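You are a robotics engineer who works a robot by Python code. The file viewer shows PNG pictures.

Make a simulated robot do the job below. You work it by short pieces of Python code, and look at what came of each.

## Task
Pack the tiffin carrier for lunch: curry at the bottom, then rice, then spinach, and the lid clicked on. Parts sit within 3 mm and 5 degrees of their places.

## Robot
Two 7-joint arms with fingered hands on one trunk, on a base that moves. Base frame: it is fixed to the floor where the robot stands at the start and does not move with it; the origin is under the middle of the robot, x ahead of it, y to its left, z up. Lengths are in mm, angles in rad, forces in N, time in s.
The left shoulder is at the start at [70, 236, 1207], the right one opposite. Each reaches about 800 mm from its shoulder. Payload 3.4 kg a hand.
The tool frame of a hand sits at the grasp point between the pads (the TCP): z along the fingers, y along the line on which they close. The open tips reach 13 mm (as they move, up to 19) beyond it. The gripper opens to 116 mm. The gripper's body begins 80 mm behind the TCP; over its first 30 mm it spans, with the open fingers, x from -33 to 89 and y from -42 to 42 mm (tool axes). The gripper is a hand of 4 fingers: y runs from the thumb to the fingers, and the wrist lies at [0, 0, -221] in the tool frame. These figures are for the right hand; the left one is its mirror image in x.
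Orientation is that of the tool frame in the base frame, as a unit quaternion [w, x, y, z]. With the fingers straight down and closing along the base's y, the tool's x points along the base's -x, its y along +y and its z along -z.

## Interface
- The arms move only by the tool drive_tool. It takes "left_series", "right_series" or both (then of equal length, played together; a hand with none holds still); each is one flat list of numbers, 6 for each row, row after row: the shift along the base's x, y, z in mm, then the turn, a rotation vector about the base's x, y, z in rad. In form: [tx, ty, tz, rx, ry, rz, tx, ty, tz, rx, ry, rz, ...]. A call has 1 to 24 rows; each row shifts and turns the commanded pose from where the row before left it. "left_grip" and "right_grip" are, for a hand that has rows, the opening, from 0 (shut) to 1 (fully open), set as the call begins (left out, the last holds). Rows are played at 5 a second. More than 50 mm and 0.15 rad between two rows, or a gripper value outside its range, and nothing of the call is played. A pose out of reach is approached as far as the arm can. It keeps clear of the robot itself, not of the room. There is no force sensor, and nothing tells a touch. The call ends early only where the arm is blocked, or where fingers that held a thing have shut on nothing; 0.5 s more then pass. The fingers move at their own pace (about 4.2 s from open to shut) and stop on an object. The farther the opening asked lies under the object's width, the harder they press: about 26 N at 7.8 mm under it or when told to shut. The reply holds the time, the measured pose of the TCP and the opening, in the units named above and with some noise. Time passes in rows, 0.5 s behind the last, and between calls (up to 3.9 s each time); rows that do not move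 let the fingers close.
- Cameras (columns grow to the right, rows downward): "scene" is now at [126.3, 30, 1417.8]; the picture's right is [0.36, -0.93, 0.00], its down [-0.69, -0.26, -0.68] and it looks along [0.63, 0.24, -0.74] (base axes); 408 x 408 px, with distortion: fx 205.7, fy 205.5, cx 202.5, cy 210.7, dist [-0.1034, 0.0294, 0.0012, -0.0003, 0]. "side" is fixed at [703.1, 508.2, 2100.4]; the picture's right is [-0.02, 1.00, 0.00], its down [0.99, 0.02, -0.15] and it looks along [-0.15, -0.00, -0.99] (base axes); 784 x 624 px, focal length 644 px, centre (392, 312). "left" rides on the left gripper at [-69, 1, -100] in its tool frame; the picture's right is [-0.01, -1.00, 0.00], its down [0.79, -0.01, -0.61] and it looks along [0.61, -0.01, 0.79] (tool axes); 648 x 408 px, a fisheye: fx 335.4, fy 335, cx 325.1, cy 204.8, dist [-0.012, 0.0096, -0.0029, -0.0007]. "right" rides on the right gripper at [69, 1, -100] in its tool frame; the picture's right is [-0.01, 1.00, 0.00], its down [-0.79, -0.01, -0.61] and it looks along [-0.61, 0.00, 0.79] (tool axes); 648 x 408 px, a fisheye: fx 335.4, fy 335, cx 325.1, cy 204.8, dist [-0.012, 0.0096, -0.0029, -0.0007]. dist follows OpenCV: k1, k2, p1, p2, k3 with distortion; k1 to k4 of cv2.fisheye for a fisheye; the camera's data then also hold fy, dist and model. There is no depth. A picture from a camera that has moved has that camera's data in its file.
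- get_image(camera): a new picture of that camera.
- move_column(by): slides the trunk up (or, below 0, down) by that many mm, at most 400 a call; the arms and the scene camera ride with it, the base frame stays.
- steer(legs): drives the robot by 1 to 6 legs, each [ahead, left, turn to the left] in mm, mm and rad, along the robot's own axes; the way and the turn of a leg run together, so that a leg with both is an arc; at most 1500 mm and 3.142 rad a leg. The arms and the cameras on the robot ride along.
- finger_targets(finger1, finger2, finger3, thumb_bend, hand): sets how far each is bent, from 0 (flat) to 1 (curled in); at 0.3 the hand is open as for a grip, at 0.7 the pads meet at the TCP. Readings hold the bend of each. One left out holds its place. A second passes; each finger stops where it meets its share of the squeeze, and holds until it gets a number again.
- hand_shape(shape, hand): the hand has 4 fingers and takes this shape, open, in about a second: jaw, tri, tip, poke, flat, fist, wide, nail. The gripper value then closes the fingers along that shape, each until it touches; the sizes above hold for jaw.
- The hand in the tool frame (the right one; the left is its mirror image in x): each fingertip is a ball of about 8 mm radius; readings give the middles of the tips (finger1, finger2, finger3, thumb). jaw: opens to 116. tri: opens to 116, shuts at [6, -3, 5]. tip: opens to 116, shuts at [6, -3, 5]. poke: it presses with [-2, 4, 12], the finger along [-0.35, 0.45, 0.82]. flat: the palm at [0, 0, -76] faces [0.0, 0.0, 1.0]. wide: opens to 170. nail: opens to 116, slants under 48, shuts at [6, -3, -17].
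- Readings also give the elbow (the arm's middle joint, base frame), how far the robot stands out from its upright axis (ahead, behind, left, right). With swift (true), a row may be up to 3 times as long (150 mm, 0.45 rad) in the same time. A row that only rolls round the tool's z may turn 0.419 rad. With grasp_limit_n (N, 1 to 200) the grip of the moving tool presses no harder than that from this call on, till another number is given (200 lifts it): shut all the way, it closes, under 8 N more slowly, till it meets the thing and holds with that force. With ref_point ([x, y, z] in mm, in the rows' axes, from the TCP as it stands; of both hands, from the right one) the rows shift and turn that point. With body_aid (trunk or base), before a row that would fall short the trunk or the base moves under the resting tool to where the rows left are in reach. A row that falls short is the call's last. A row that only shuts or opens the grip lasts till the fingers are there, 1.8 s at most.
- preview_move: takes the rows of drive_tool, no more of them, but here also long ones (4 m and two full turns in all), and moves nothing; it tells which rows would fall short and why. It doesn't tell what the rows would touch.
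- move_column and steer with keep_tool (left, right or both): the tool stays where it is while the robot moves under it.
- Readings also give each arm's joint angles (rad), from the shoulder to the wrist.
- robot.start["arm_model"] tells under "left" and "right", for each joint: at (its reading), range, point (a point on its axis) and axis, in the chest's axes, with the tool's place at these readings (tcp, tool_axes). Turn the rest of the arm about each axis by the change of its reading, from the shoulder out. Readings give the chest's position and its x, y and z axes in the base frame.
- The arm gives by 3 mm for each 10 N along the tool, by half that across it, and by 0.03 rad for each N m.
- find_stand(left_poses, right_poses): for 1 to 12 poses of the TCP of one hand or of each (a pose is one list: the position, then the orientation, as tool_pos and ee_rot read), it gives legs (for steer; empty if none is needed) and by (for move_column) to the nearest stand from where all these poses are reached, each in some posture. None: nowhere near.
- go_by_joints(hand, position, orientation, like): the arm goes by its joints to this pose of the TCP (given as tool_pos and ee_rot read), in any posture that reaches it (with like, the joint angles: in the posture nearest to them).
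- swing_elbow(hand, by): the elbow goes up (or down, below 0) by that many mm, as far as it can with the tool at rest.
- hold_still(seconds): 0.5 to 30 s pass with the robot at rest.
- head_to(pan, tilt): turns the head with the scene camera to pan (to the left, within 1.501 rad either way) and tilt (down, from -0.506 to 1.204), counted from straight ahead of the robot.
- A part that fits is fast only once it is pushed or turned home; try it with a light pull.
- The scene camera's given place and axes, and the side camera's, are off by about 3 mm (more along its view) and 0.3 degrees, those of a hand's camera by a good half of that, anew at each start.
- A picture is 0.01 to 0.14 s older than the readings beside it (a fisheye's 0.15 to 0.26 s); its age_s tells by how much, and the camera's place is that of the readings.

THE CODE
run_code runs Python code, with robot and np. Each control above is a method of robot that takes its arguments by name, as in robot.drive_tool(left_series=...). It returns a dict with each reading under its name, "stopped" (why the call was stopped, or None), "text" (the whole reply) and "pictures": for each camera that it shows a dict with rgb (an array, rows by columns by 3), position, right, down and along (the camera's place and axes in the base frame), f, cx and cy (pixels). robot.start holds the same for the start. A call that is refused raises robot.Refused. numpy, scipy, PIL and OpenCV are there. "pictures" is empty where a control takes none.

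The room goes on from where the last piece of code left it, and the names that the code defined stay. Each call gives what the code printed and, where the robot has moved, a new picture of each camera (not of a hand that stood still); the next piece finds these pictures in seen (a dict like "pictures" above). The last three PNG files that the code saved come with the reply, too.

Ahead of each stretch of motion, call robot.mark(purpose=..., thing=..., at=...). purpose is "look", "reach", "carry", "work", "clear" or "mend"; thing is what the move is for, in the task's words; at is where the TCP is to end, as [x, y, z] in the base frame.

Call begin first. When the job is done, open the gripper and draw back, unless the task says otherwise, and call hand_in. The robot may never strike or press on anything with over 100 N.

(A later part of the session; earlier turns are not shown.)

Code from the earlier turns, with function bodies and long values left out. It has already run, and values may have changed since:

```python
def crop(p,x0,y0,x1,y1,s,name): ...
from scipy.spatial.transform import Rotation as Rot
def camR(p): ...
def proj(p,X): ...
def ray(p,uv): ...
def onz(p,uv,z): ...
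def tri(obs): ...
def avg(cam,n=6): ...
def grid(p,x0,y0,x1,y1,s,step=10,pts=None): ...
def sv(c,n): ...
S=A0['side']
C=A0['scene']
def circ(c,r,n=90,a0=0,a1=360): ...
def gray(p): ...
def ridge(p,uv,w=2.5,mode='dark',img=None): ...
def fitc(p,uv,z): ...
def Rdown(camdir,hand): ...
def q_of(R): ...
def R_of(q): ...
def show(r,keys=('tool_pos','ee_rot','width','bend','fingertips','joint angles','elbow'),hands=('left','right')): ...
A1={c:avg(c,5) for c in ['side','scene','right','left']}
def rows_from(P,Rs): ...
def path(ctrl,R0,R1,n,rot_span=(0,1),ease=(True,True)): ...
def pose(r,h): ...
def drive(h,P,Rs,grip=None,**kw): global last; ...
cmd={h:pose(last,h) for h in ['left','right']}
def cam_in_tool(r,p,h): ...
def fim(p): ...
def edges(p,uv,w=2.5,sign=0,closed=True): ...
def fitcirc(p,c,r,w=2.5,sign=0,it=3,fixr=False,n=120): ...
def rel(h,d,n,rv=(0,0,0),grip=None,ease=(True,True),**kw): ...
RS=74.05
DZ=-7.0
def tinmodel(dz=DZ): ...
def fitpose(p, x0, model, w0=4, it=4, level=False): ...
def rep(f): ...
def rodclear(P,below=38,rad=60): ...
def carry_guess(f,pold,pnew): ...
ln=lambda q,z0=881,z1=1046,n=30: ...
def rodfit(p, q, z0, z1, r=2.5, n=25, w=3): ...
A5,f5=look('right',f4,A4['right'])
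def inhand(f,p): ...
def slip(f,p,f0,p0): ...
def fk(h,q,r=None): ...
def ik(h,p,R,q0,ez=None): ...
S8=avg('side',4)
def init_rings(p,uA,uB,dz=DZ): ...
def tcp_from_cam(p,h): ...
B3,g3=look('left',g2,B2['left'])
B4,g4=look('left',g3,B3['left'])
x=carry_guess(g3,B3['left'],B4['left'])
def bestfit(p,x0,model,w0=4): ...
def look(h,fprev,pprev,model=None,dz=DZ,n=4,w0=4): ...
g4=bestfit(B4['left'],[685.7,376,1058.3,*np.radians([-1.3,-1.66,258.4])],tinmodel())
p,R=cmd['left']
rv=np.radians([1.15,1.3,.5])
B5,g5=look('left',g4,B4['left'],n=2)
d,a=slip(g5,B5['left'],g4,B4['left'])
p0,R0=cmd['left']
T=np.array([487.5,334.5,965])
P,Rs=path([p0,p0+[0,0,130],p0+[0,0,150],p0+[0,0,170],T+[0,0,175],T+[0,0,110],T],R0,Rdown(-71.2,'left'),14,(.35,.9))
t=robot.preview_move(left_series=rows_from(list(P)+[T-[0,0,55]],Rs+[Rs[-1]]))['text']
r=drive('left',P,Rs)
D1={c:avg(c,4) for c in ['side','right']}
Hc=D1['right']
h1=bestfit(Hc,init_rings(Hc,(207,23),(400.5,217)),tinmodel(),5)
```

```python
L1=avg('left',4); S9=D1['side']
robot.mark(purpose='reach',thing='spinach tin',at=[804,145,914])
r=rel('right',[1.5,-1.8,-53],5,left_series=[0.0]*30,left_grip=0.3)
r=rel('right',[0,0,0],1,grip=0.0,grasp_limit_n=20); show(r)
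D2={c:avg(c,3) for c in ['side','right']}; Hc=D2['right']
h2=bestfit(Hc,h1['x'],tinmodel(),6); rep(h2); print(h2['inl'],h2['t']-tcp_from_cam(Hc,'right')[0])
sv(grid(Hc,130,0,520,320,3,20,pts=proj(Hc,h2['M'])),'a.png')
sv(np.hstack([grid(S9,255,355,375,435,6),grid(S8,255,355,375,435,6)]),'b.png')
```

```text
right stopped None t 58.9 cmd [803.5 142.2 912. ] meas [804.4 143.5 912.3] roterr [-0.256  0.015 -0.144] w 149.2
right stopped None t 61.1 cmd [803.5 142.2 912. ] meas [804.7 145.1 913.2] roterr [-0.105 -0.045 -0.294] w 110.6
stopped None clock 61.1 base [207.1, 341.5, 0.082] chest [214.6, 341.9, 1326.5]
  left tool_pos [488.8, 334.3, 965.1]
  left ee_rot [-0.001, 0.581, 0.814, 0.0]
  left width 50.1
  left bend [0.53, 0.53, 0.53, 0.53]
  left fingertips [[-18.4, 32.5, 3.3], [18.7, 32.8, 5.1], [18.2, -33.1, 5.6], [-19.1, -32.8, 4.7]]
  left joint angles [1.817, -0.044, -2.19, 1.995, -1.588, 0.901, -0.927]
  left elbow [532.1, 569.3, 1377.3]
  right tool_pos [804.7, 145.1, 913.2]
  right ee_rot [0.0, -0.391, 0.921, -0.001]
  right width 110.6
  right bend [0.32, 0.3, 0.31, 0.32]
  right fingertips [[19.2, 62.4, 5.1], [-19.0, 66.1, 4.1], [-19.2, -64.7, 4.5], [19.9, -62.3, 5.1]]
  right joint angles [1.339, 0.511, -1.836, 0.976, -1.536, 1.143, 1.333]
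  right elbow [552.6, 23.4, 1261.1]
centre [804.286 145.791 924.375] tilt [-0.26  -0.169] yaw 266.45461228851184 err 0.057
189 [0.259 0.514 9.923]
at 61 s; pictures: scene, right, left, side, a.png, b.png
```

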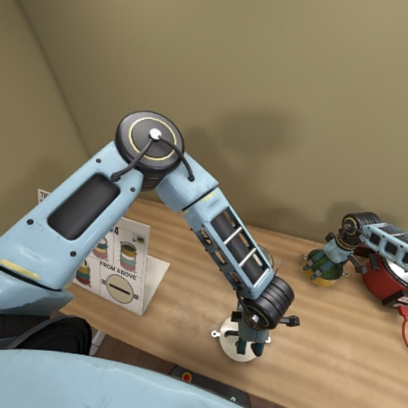

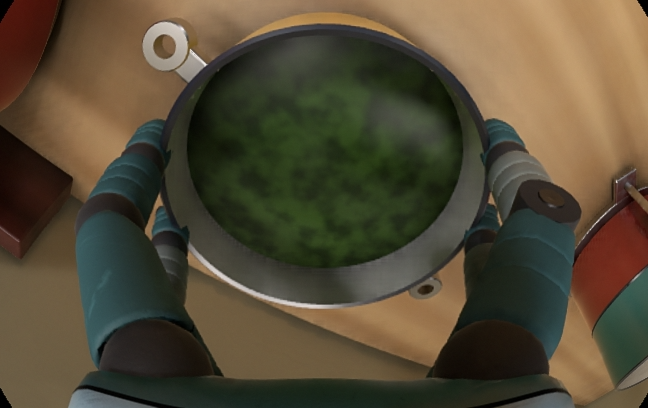

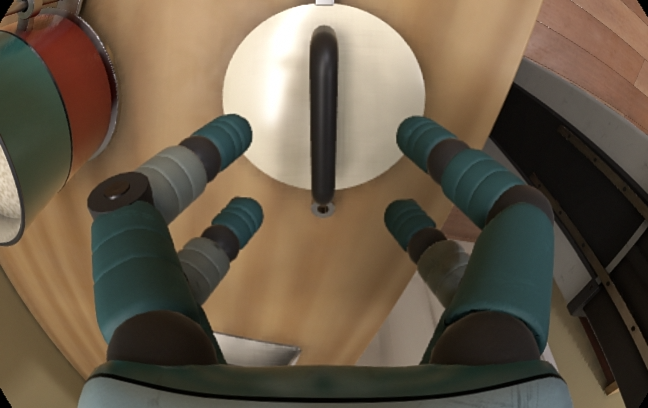

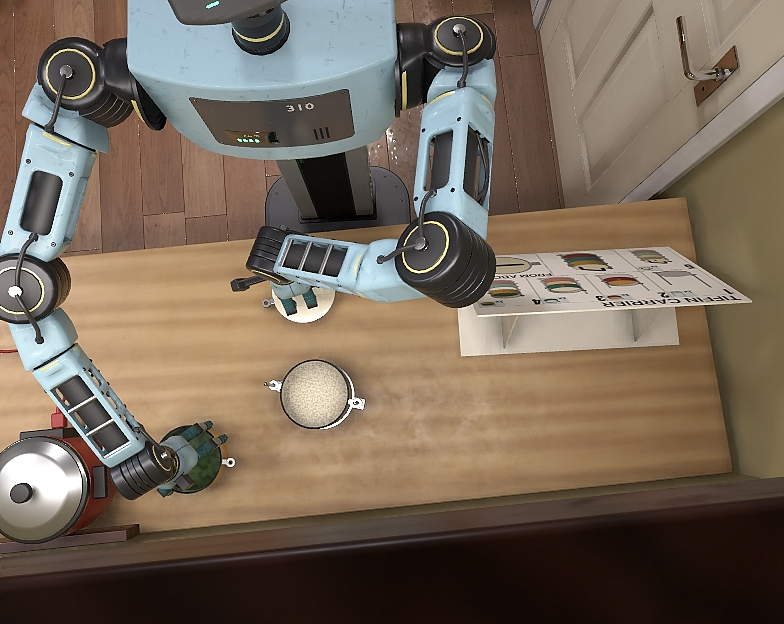

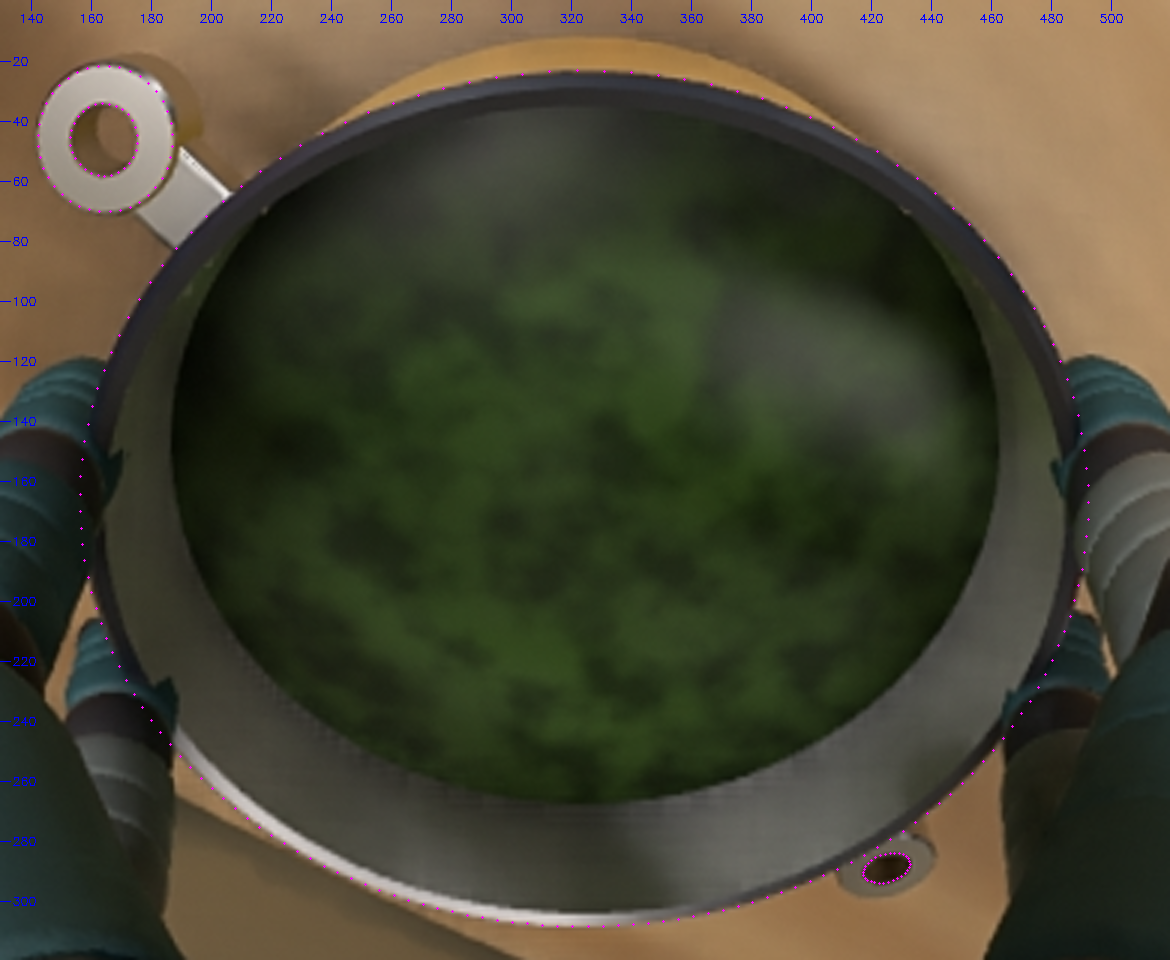

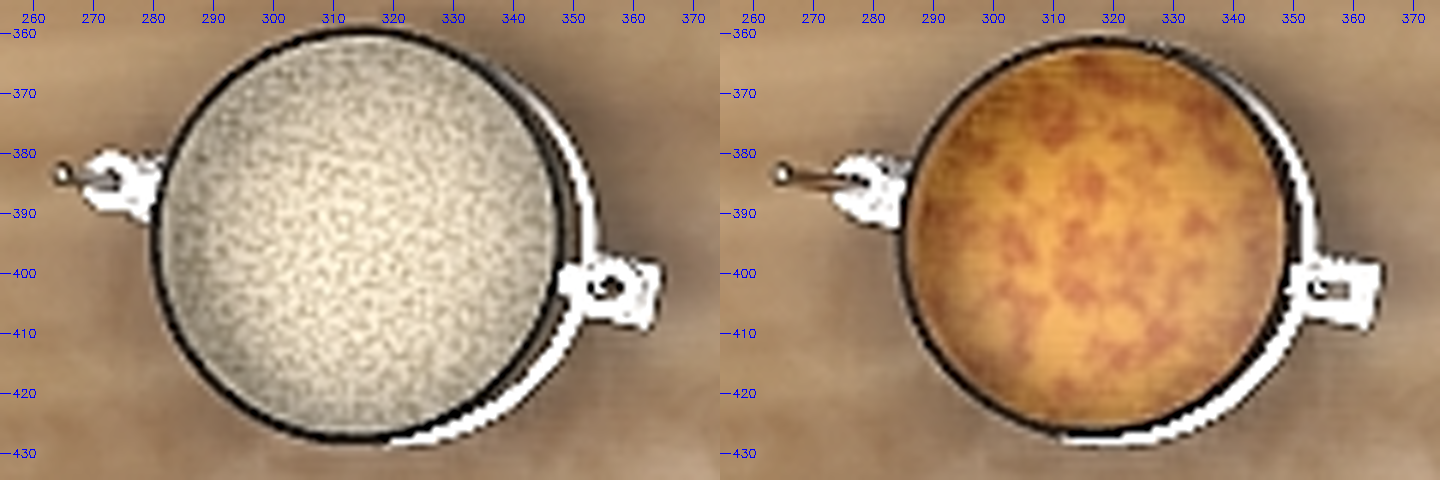

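```python
p0,R0=cmd['right']; T=np.array([683.1,372.0,1053])
P,Rs=path([p0,p0+[0,0,170],p0+[-15,5,260],T+[0,0,122],T+[0,0,105],T],R0,Rot.from_rotvec(np.radians([.5,0,0]))*Rdown(219.0,'right'),17,(.1,.8))
print(rodclear(P),np.abs(np.diff(P,axis=0)).max()); assert rodclear(P)>8
t=robot.preview_move(right_series=rows_from(P,Rs))['text']; print(t); assert 'every row' in t
robot.mark(purpose='carry',thing='spinach tin',at=[684,374,1017])
r=drive('right',P,Rs)
D3,h3=look('right',h2,D2['right']); Hc=D3['right']; slip(h3,Hc,h2,D2['right'])
print(rodfit(Hc,h3['rA'],995,1020,n=6))
sv(grid(Hc,135,0,400,90,6,10,pts=proj(Hc,np.vstack([ln(h3['rA'],973,1043,8),circ([*h3['t'][:2],979],59.6,180)]))),'a.png')
sv(np.hstack([grid(D3['side'],335,385,375,420,13,5),grid(S9,335,385,375,420,13,5),grid(A5['side'],335,385,375,420,13,5)]),'b.png')
sv(grid(Hc,130,0,520,320,3,20,pts=proj(Hc,h3['M'])),'c.png')
```

```text
9.087545939653396 34.93238924483626
every row is in reach
right fingertips at the last pose, as now bent (base frame): [[629.0, 412.0, 1048.0], [656.0, 438.0, 1050.0], [739.0, 336.0, 1048.0], [707.0, 314.0, 1048.0]]
right stopped None t 65.2 cmd [ 683.1  372.  1053. ] meas [ 683.8  373.  1052.4] roterr [-0.214  0.222  0.154] w 110.6
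centre [ 684.481  374.289 1063.326] tilt [0.114 0.287] yaw 259.7913335542674 err 0.06
inl 173 cam [ 630.4  330.6 1153.7] rings [ 671.321  301.426 1056.246] [ 697.57   447.181 1056.405]
slip [ 0.059  0.11  -0.256] [-0.203  0.168  0.145]
(array([[ 995.   ,   -0.8  ,    5.9  ],
       [1000.   ,   -0.65 ,    5.6  ],
       [1005.   ,   -0.725,    5.75 ],
       [1010.   ,   -0.7  ,    5.7  ],
       [1015.   ,   -0.7  ,    5.9  ],
       [1020.   ,   -0.65 ,    5.9  ]]), array([ 0.814, -0.581,  0.   ]), array([ 0.581,  0.814, -0.   ]))
at 65 s; pictures: scene, right, side, a.png, b.png, c.png
```

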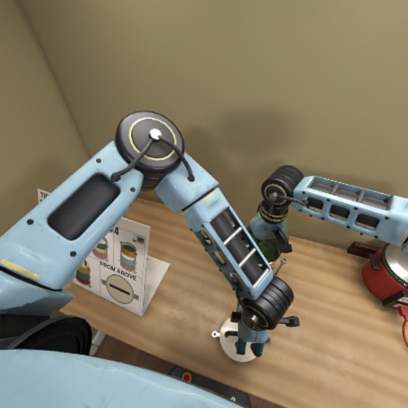

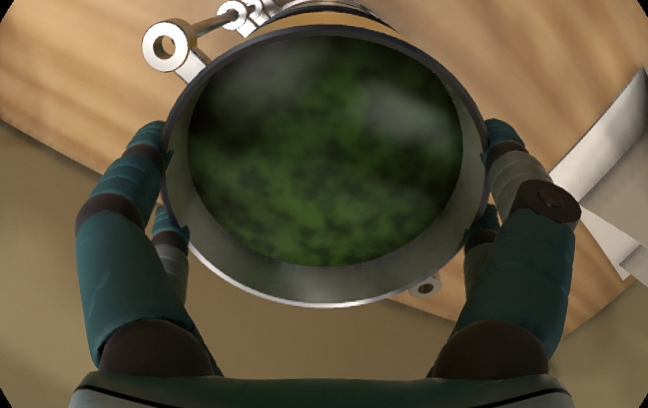

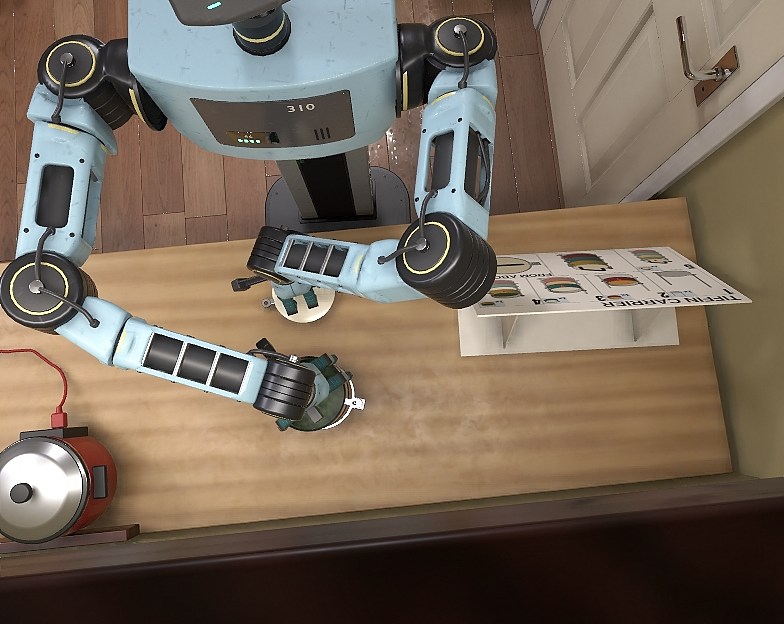

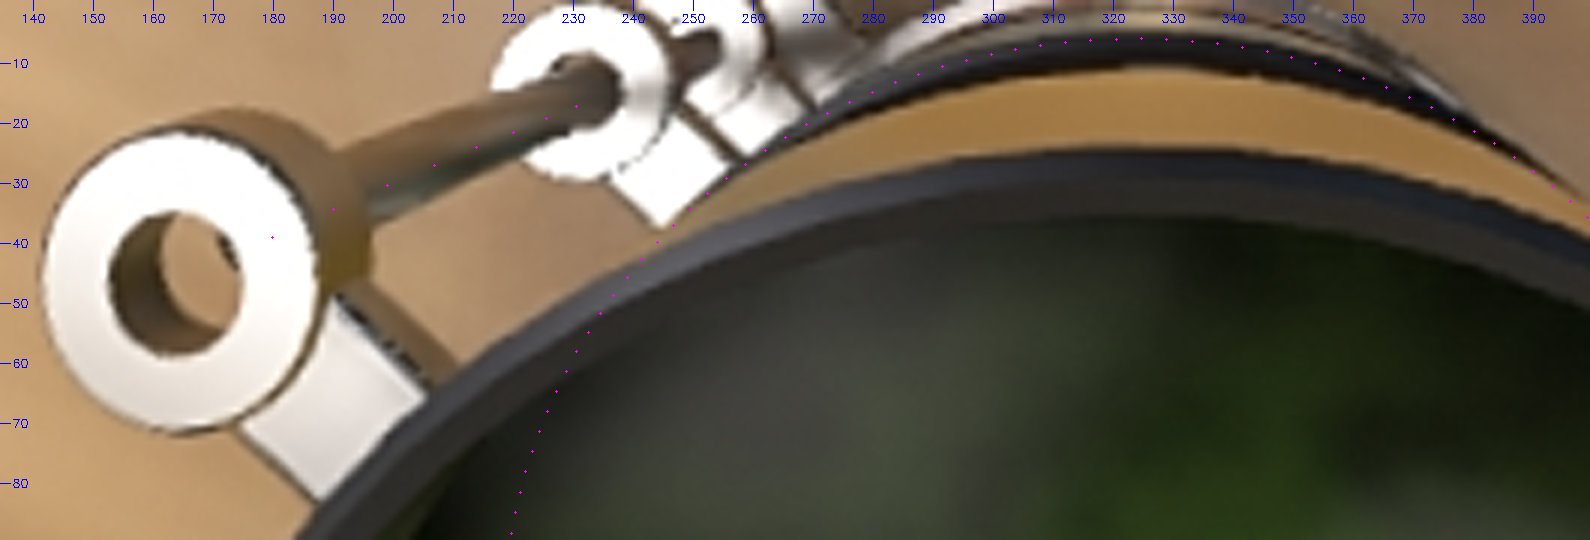

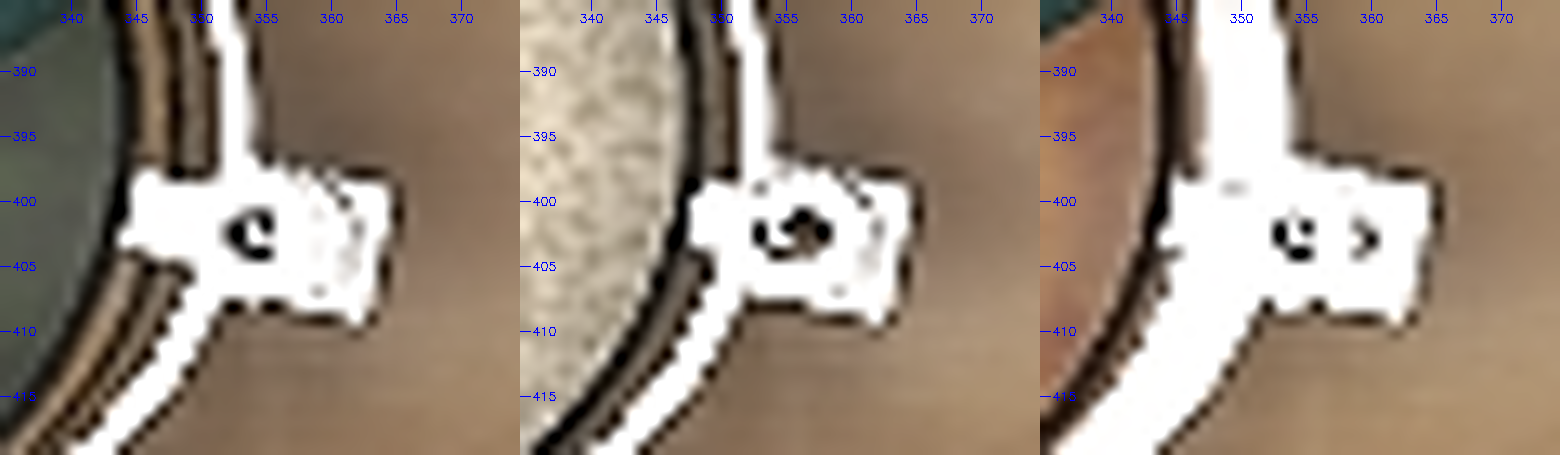

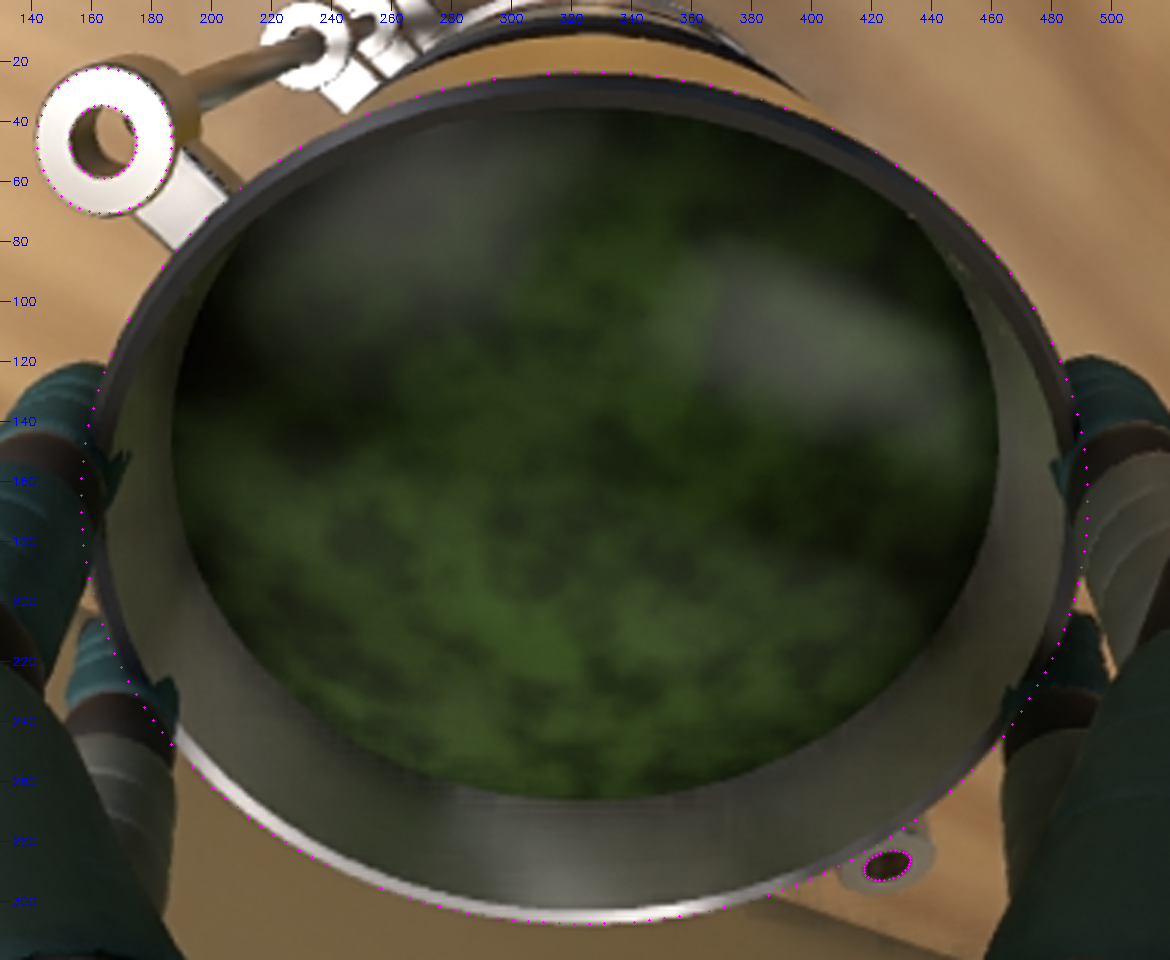

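```python
p,R=cmd['right']; rv=np.radians([-.2,-.2,-.5])
P=[p]+[p+[0,y,z] for y,z in [(-.1,-2),(-.2,-5),(-.2,-9),(-.2,-14),(-.2,-20),(-.2,-27),(-.2,-32),(-.2,-35.5),(-.2,-37.5)]]
Rs=[R,Rot.from_rotvec(rv*.6)*R]+[Rot.from_rotvec(rv)*R]*8
r=drive('right',P,Rs)
D4,h4=look('right',h3,D3['right']); slip(h4,D4['right'],h3,D3['right'])
sv(grid(D4['right'],100,0,520,330,3,20),'a.png')
L2=avg('left',4)
sv(grid(L2,0,0,450,280,3,20),'b.png')
```

```text
right stopped None t 67.7 cmd [ 683.1  371.8 1015.5] meas [ 683.6  373.4 1016.9] roterr [-0.078 -0.084  0.144] w 110.6
centre [ 683.092  375.334 1027.262] tilt [-0.242 -0.622] yaw 259.22762575684027 err 0.061
inl 158 cam [ 627.9  332.4 1117.2] rings [ 669.326  302.56  1020.42 ] [ 697.009  448.049 1020.106]
slip [-0.039  0.044  0.123] [-0.166 -0.43  -0.04 ]
at 68 s; pictures: scene, right, side, a.png, b.png
```

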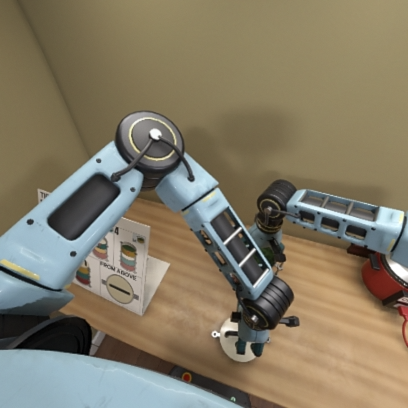

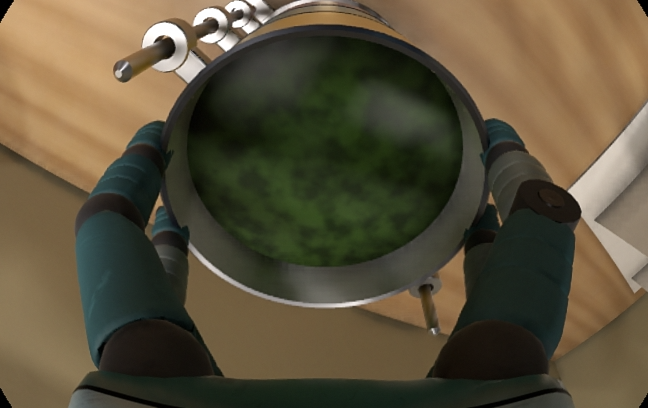

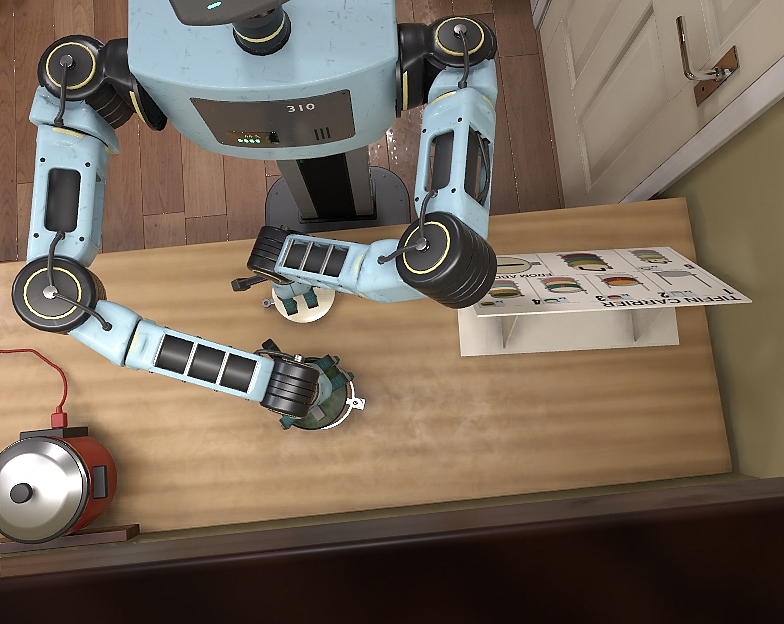

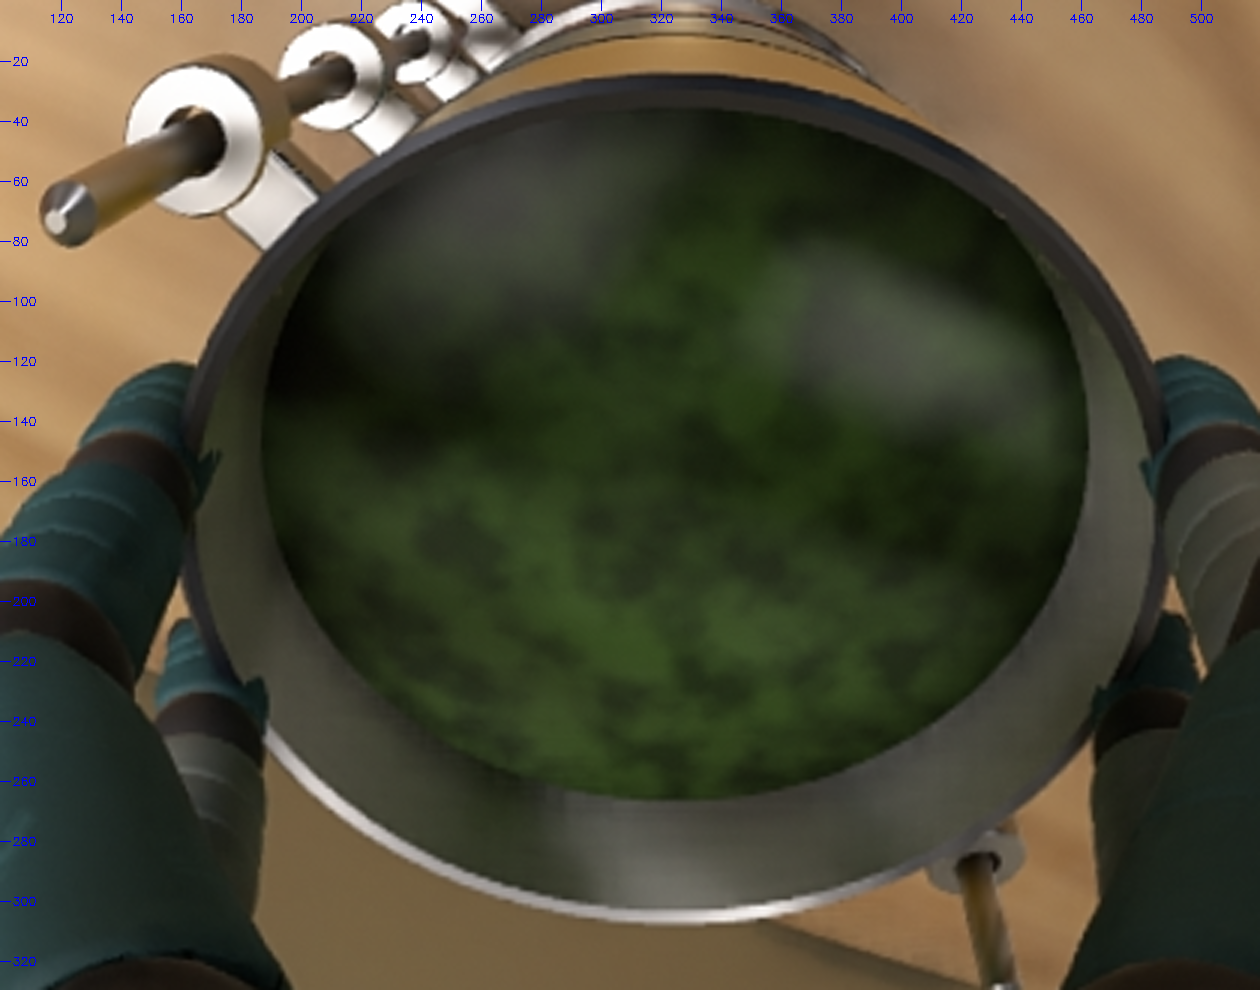

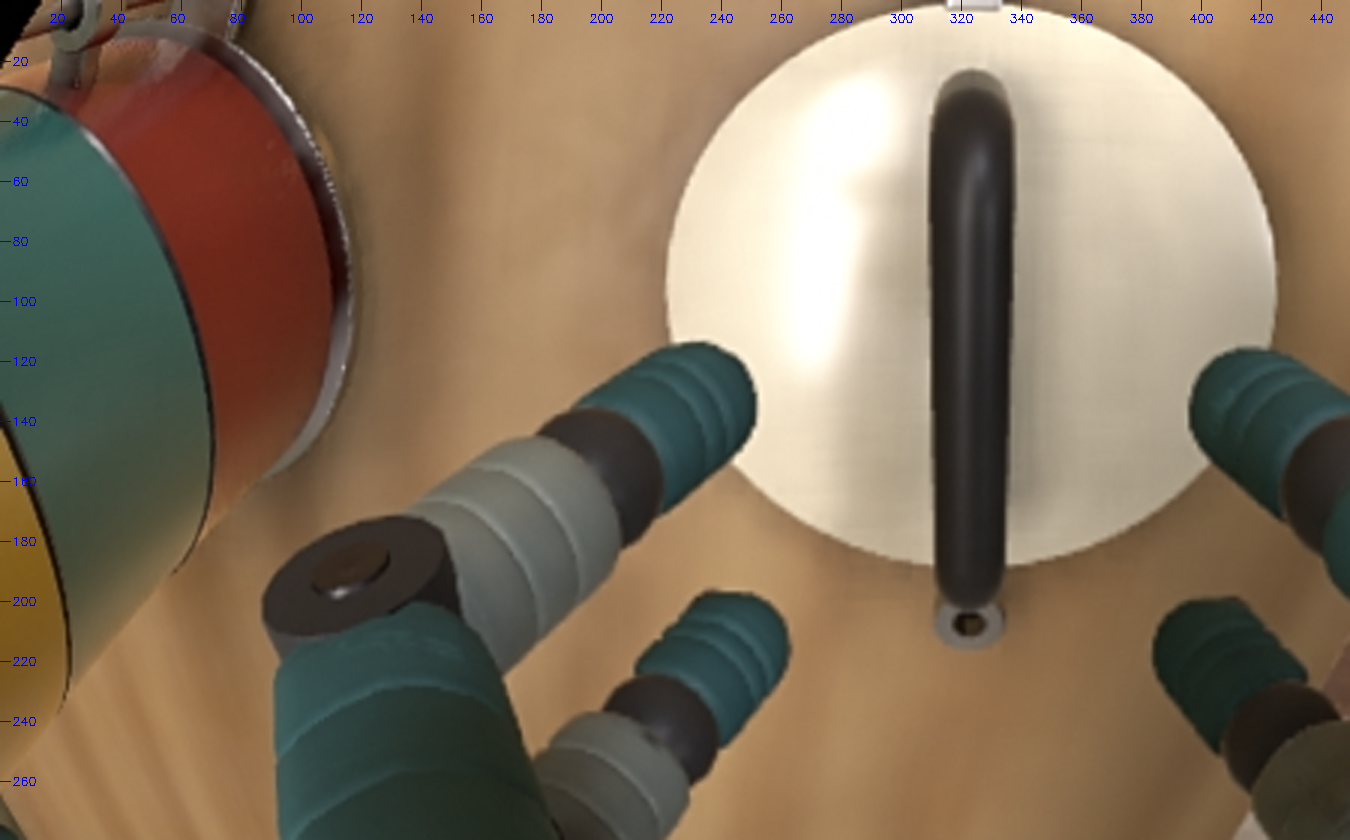

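```python
p0,R0=cmd['right']; T=np.array([730,170,1100.])
P,Rs=path([p0,p0+[0,0,70],p0+[0,0,95],p0+[10,-50,90],T],R0,Rdown(278,'right'),13,(.2,1))
print(P); t=robot.preview_move(right_series=rows_from(P,Rs))['text']; print(t); assert 'every row' in t
assert max((Rs[i+1]*Rs[i].inv()).magnitude() for i in range(len(Rs)-1))<.15
robot.mark(purpose='clear',thing='spinach tin',at=[730,170,1100])
r=rel('right',[0,0,0],1,grip=0.82)
r=drive('right',P,Rs)
E1={c:avg(c,4) for c in ['side','right','left']}; Hc=E1['left']
for z in [882,885,888]:
    print(z,'side',fitcirc(S,[485.3,333.2,z],59.5,sign=-1)[:3],'left',fitcirc(Hc,onz(Hc,(323.5,107),z),59.5,6,-1,4)[:3],onz(Hc,(322.8,207.3),z))
print(tcp_from_cam(Hc,'left')[0])
sv(grid(E1['right'],200,150,520,380,4,20),'a.png')
sv(np.hstack([grid(E1['side'],255,352,375,437,6),grid(S9,255,352,375,437,6)]),'b.png')
```

```text
[[ 683.1    371.8   1015.5  ]
 [ 683.101  371.797 1022.329]
 [ 683.12   371.701 1035.988]
 [ 683.319  370.738 1056.447]
 [ 684.828  363.621 1082.534]
 [ 689.496  342.349 1097.986]
 [ 695.414  316.127 1102.525]
 [ 701.537  289.529 1103.514]
 [ 707.753  262.93  1103.242]
 [ 714.038  236.357 1102.462]
 [ 720.383  209.804 1101.494]
 [ 725.177  189.899 1100.738]
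 [ 728.389  176.632 1100.242]
 [ 730.     170.    1100.   ]]
every row is in reach
right fingertips at the last pose, as now bent (base frame): [[670.0, 145.0, 1095.0], [662.0, 182.0, 1096.0], [792.0, 200.0, 1095.0], [794.0, 162.0, 1095.0]]
right stopped None t 68.8 cmd [ 683.1  371.8 1015.5] meas [ 683.7  373.3 1016.7] roterr [-0.008  0.062  0.144] w 138.9
right stopped None t 72.8 cmd [ 730.  170. 1100.] meas [ 729.9  173.8 1099.9] roterr [ 0.098 -0.237  0.027] w 139.4
882 side (array([485.779, 332.939, 882.   ]), np.float64(60.385472235211644), np.float64(0.18281271364137552)) left (array([489.211, 336.063, 882.   ]), np.float64(60.13365445189451), np.float64(0.05841218997972675)) [464.374 407.08  882.   ]
885 side (array([486.321, 333.378, 885.   ]), np.float64(60.228329570725734), np.float64(0.17343163605081102)) left (array([489.566, 334.999, 885.   ]), np.float64(59.1528866708307), np.float64(0.057728960519114025)) [465.13  404.866 885.   ]
888 side (array([486.863, 333.814, 888.   ]), np.float64(60.09559173386177), np.float64(0.19227672444730715)) left (array([489.918, 333.94 , 888.   ]), np.float64(58.17723946506454), np.float64(0.05646837576861685)) [465.887 402.653 888.   ]
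[487.294 335.877 966.678]
at 73 s; pictures: scene, right, side, a.png, b.png
```

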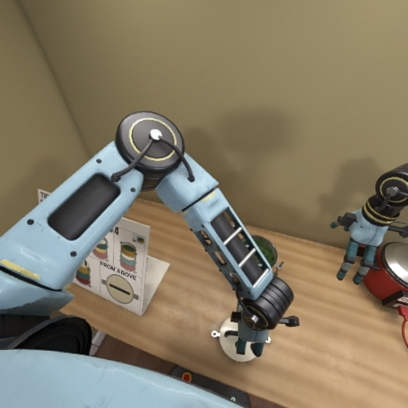

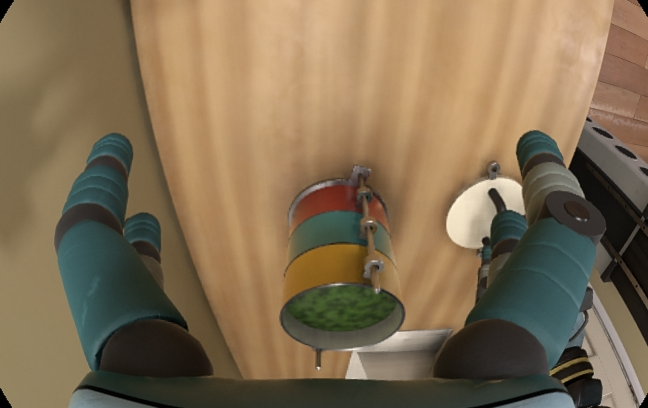

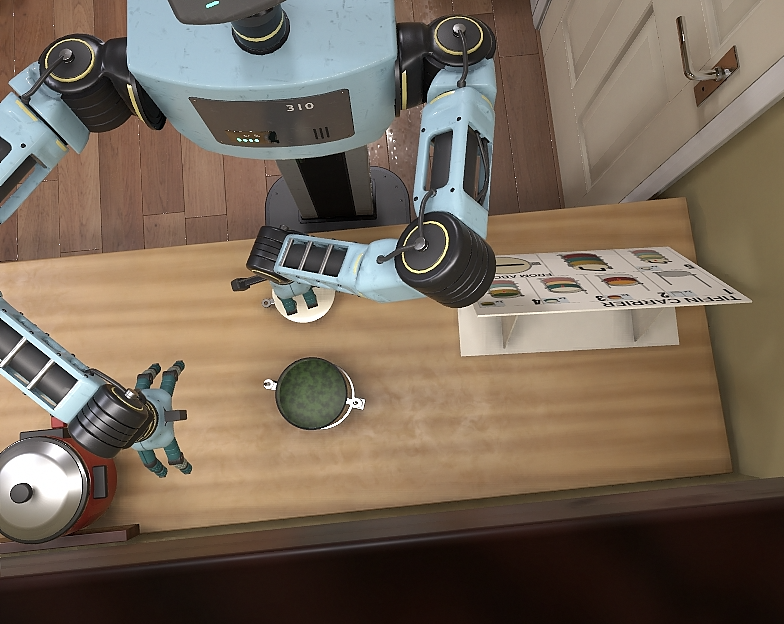

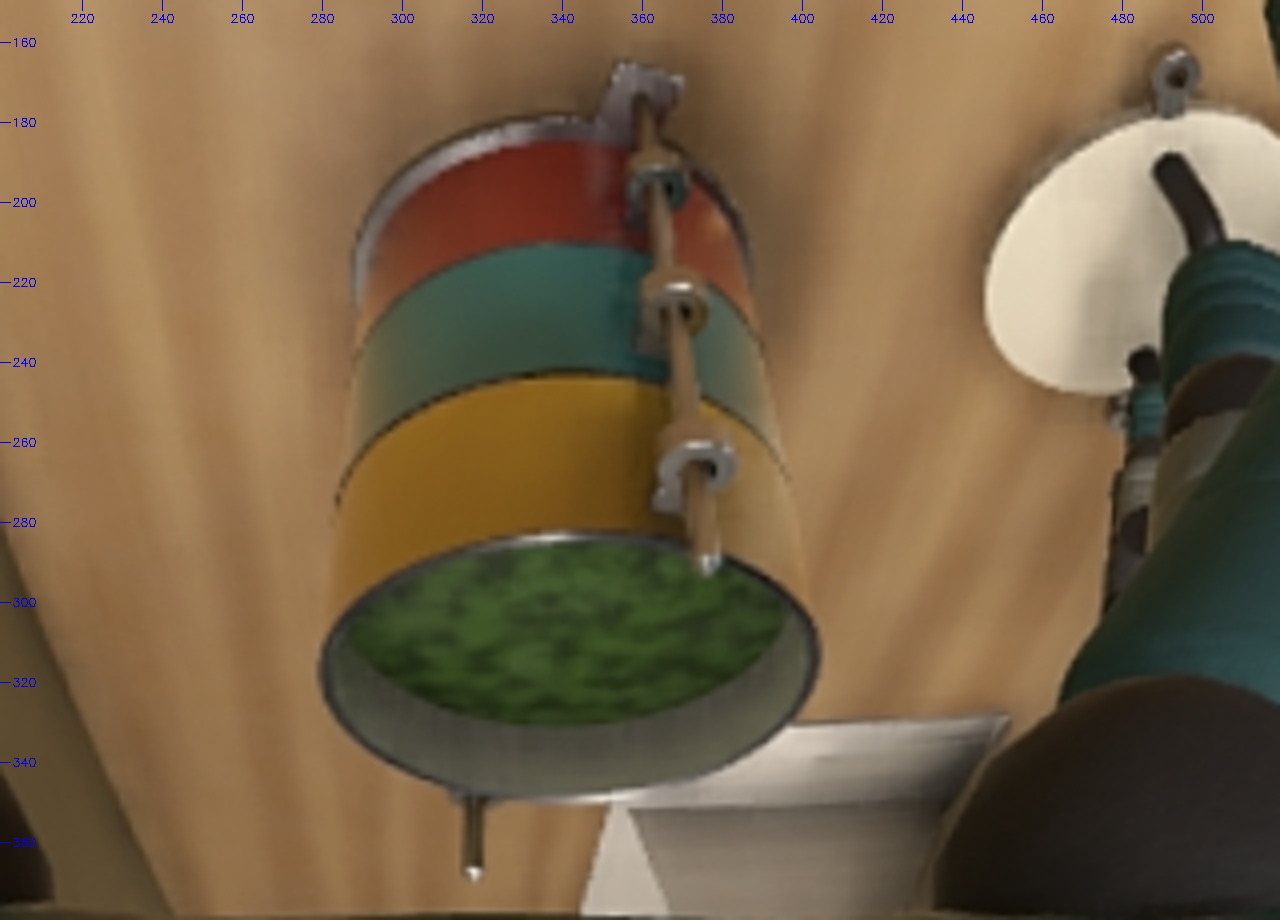

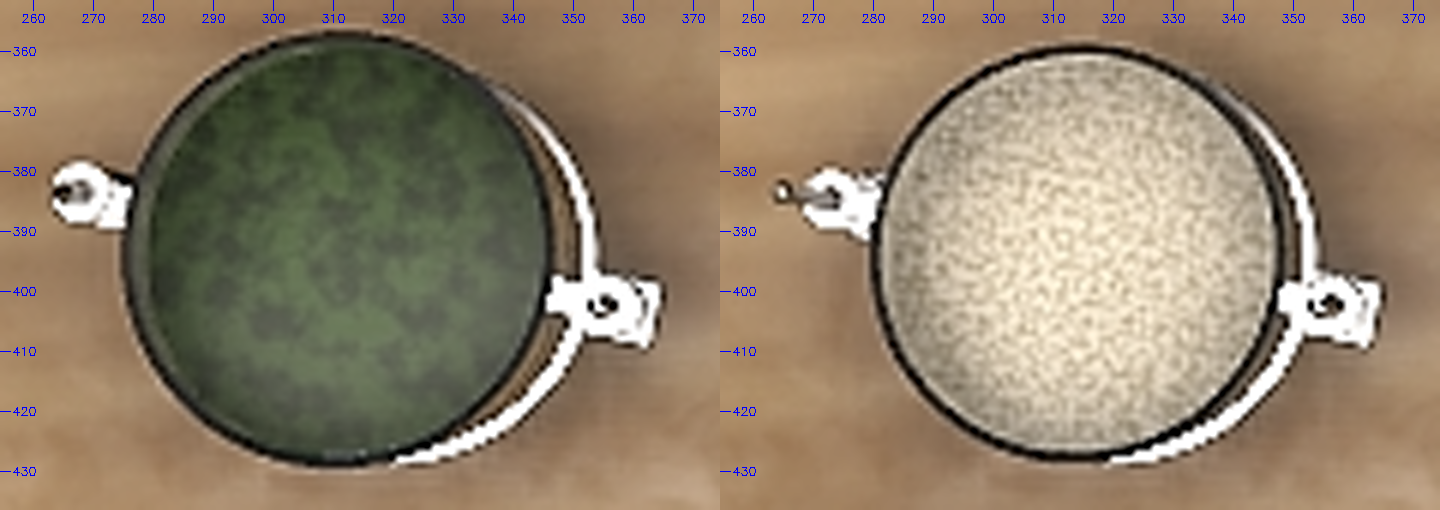

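```python
robot.mark(purpose='reach',thing='lid',at=[488,334,919])
r=rel('left',[0.8,-0.5,-46],5)
r=rel('left',[0,0,0],1,grip=0.0,grasp_limit_n=40); show(r,hands=['left'])
E2={c:avg(c,4) for c in ['side','right','left','scene']}; Hc=E2['left']
LM=[((0,0,0),59.6,-1,200,1.0)]
k2=bestfit(Hc,[489.4,335.5,883.6,0,0,np.radians(289.3)],LM,6); rep(k2); print(k2['inl'],k2['t']-tcp_from_cam(Hc,'left')[0])
sv(grid(Hc,130,0,520,320,3,20,pts=proj(Hc,k2['M'])),'a.png')
sv(np.hstack([grid(E2['right'],430,150,560,280,6),grid(E2['scene'],190,270,320,400,6)]),'b.png')
```

```text
left stopped None t 74.3 cmd [488.3 334.  919. ] meas [488.1 333.  919.5] roterr [0.067 0.093 0.165] w 50.1
left stopped None t 77.0 cmd [488.3 334.  919. ] meas [488.1 334.4 918.3] roterr [0.067 0.093 0.165] w 5.4
stopped None clock 77.0 base [207.1, 341.5, 0.082] chest [215.9, 341.2, 1325.1]
  left tool_pos [488.1, 334.4, 918.3]
  left ee_rot [-0.001, 0.581, 0.814, 0.0]
  left width 5.4
  left bend [0.73, 0.73, 0.72, 0.78]
  left fingertips [[-18.8, 3.1, 1.2], [18.9, 2.7, 1.4], [19.3, -4.7, 2.4], [-19.1, -5.0, 2.4]]
  left joint angles [1.724, -0.113, -2.29, 1.906, -1.674, 0.827, -0.888]
  left elbow [535.6, 551.5, 1347.6]
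centre [488.432 335.742 883.234] tilt [-0.263 -1.71 ] yaw -5666.240326506849 err 0.113
13 [  1.415   1.297 -36.7  ]
at 77 s; pictures: scene, left, side, a.png, b.png
```

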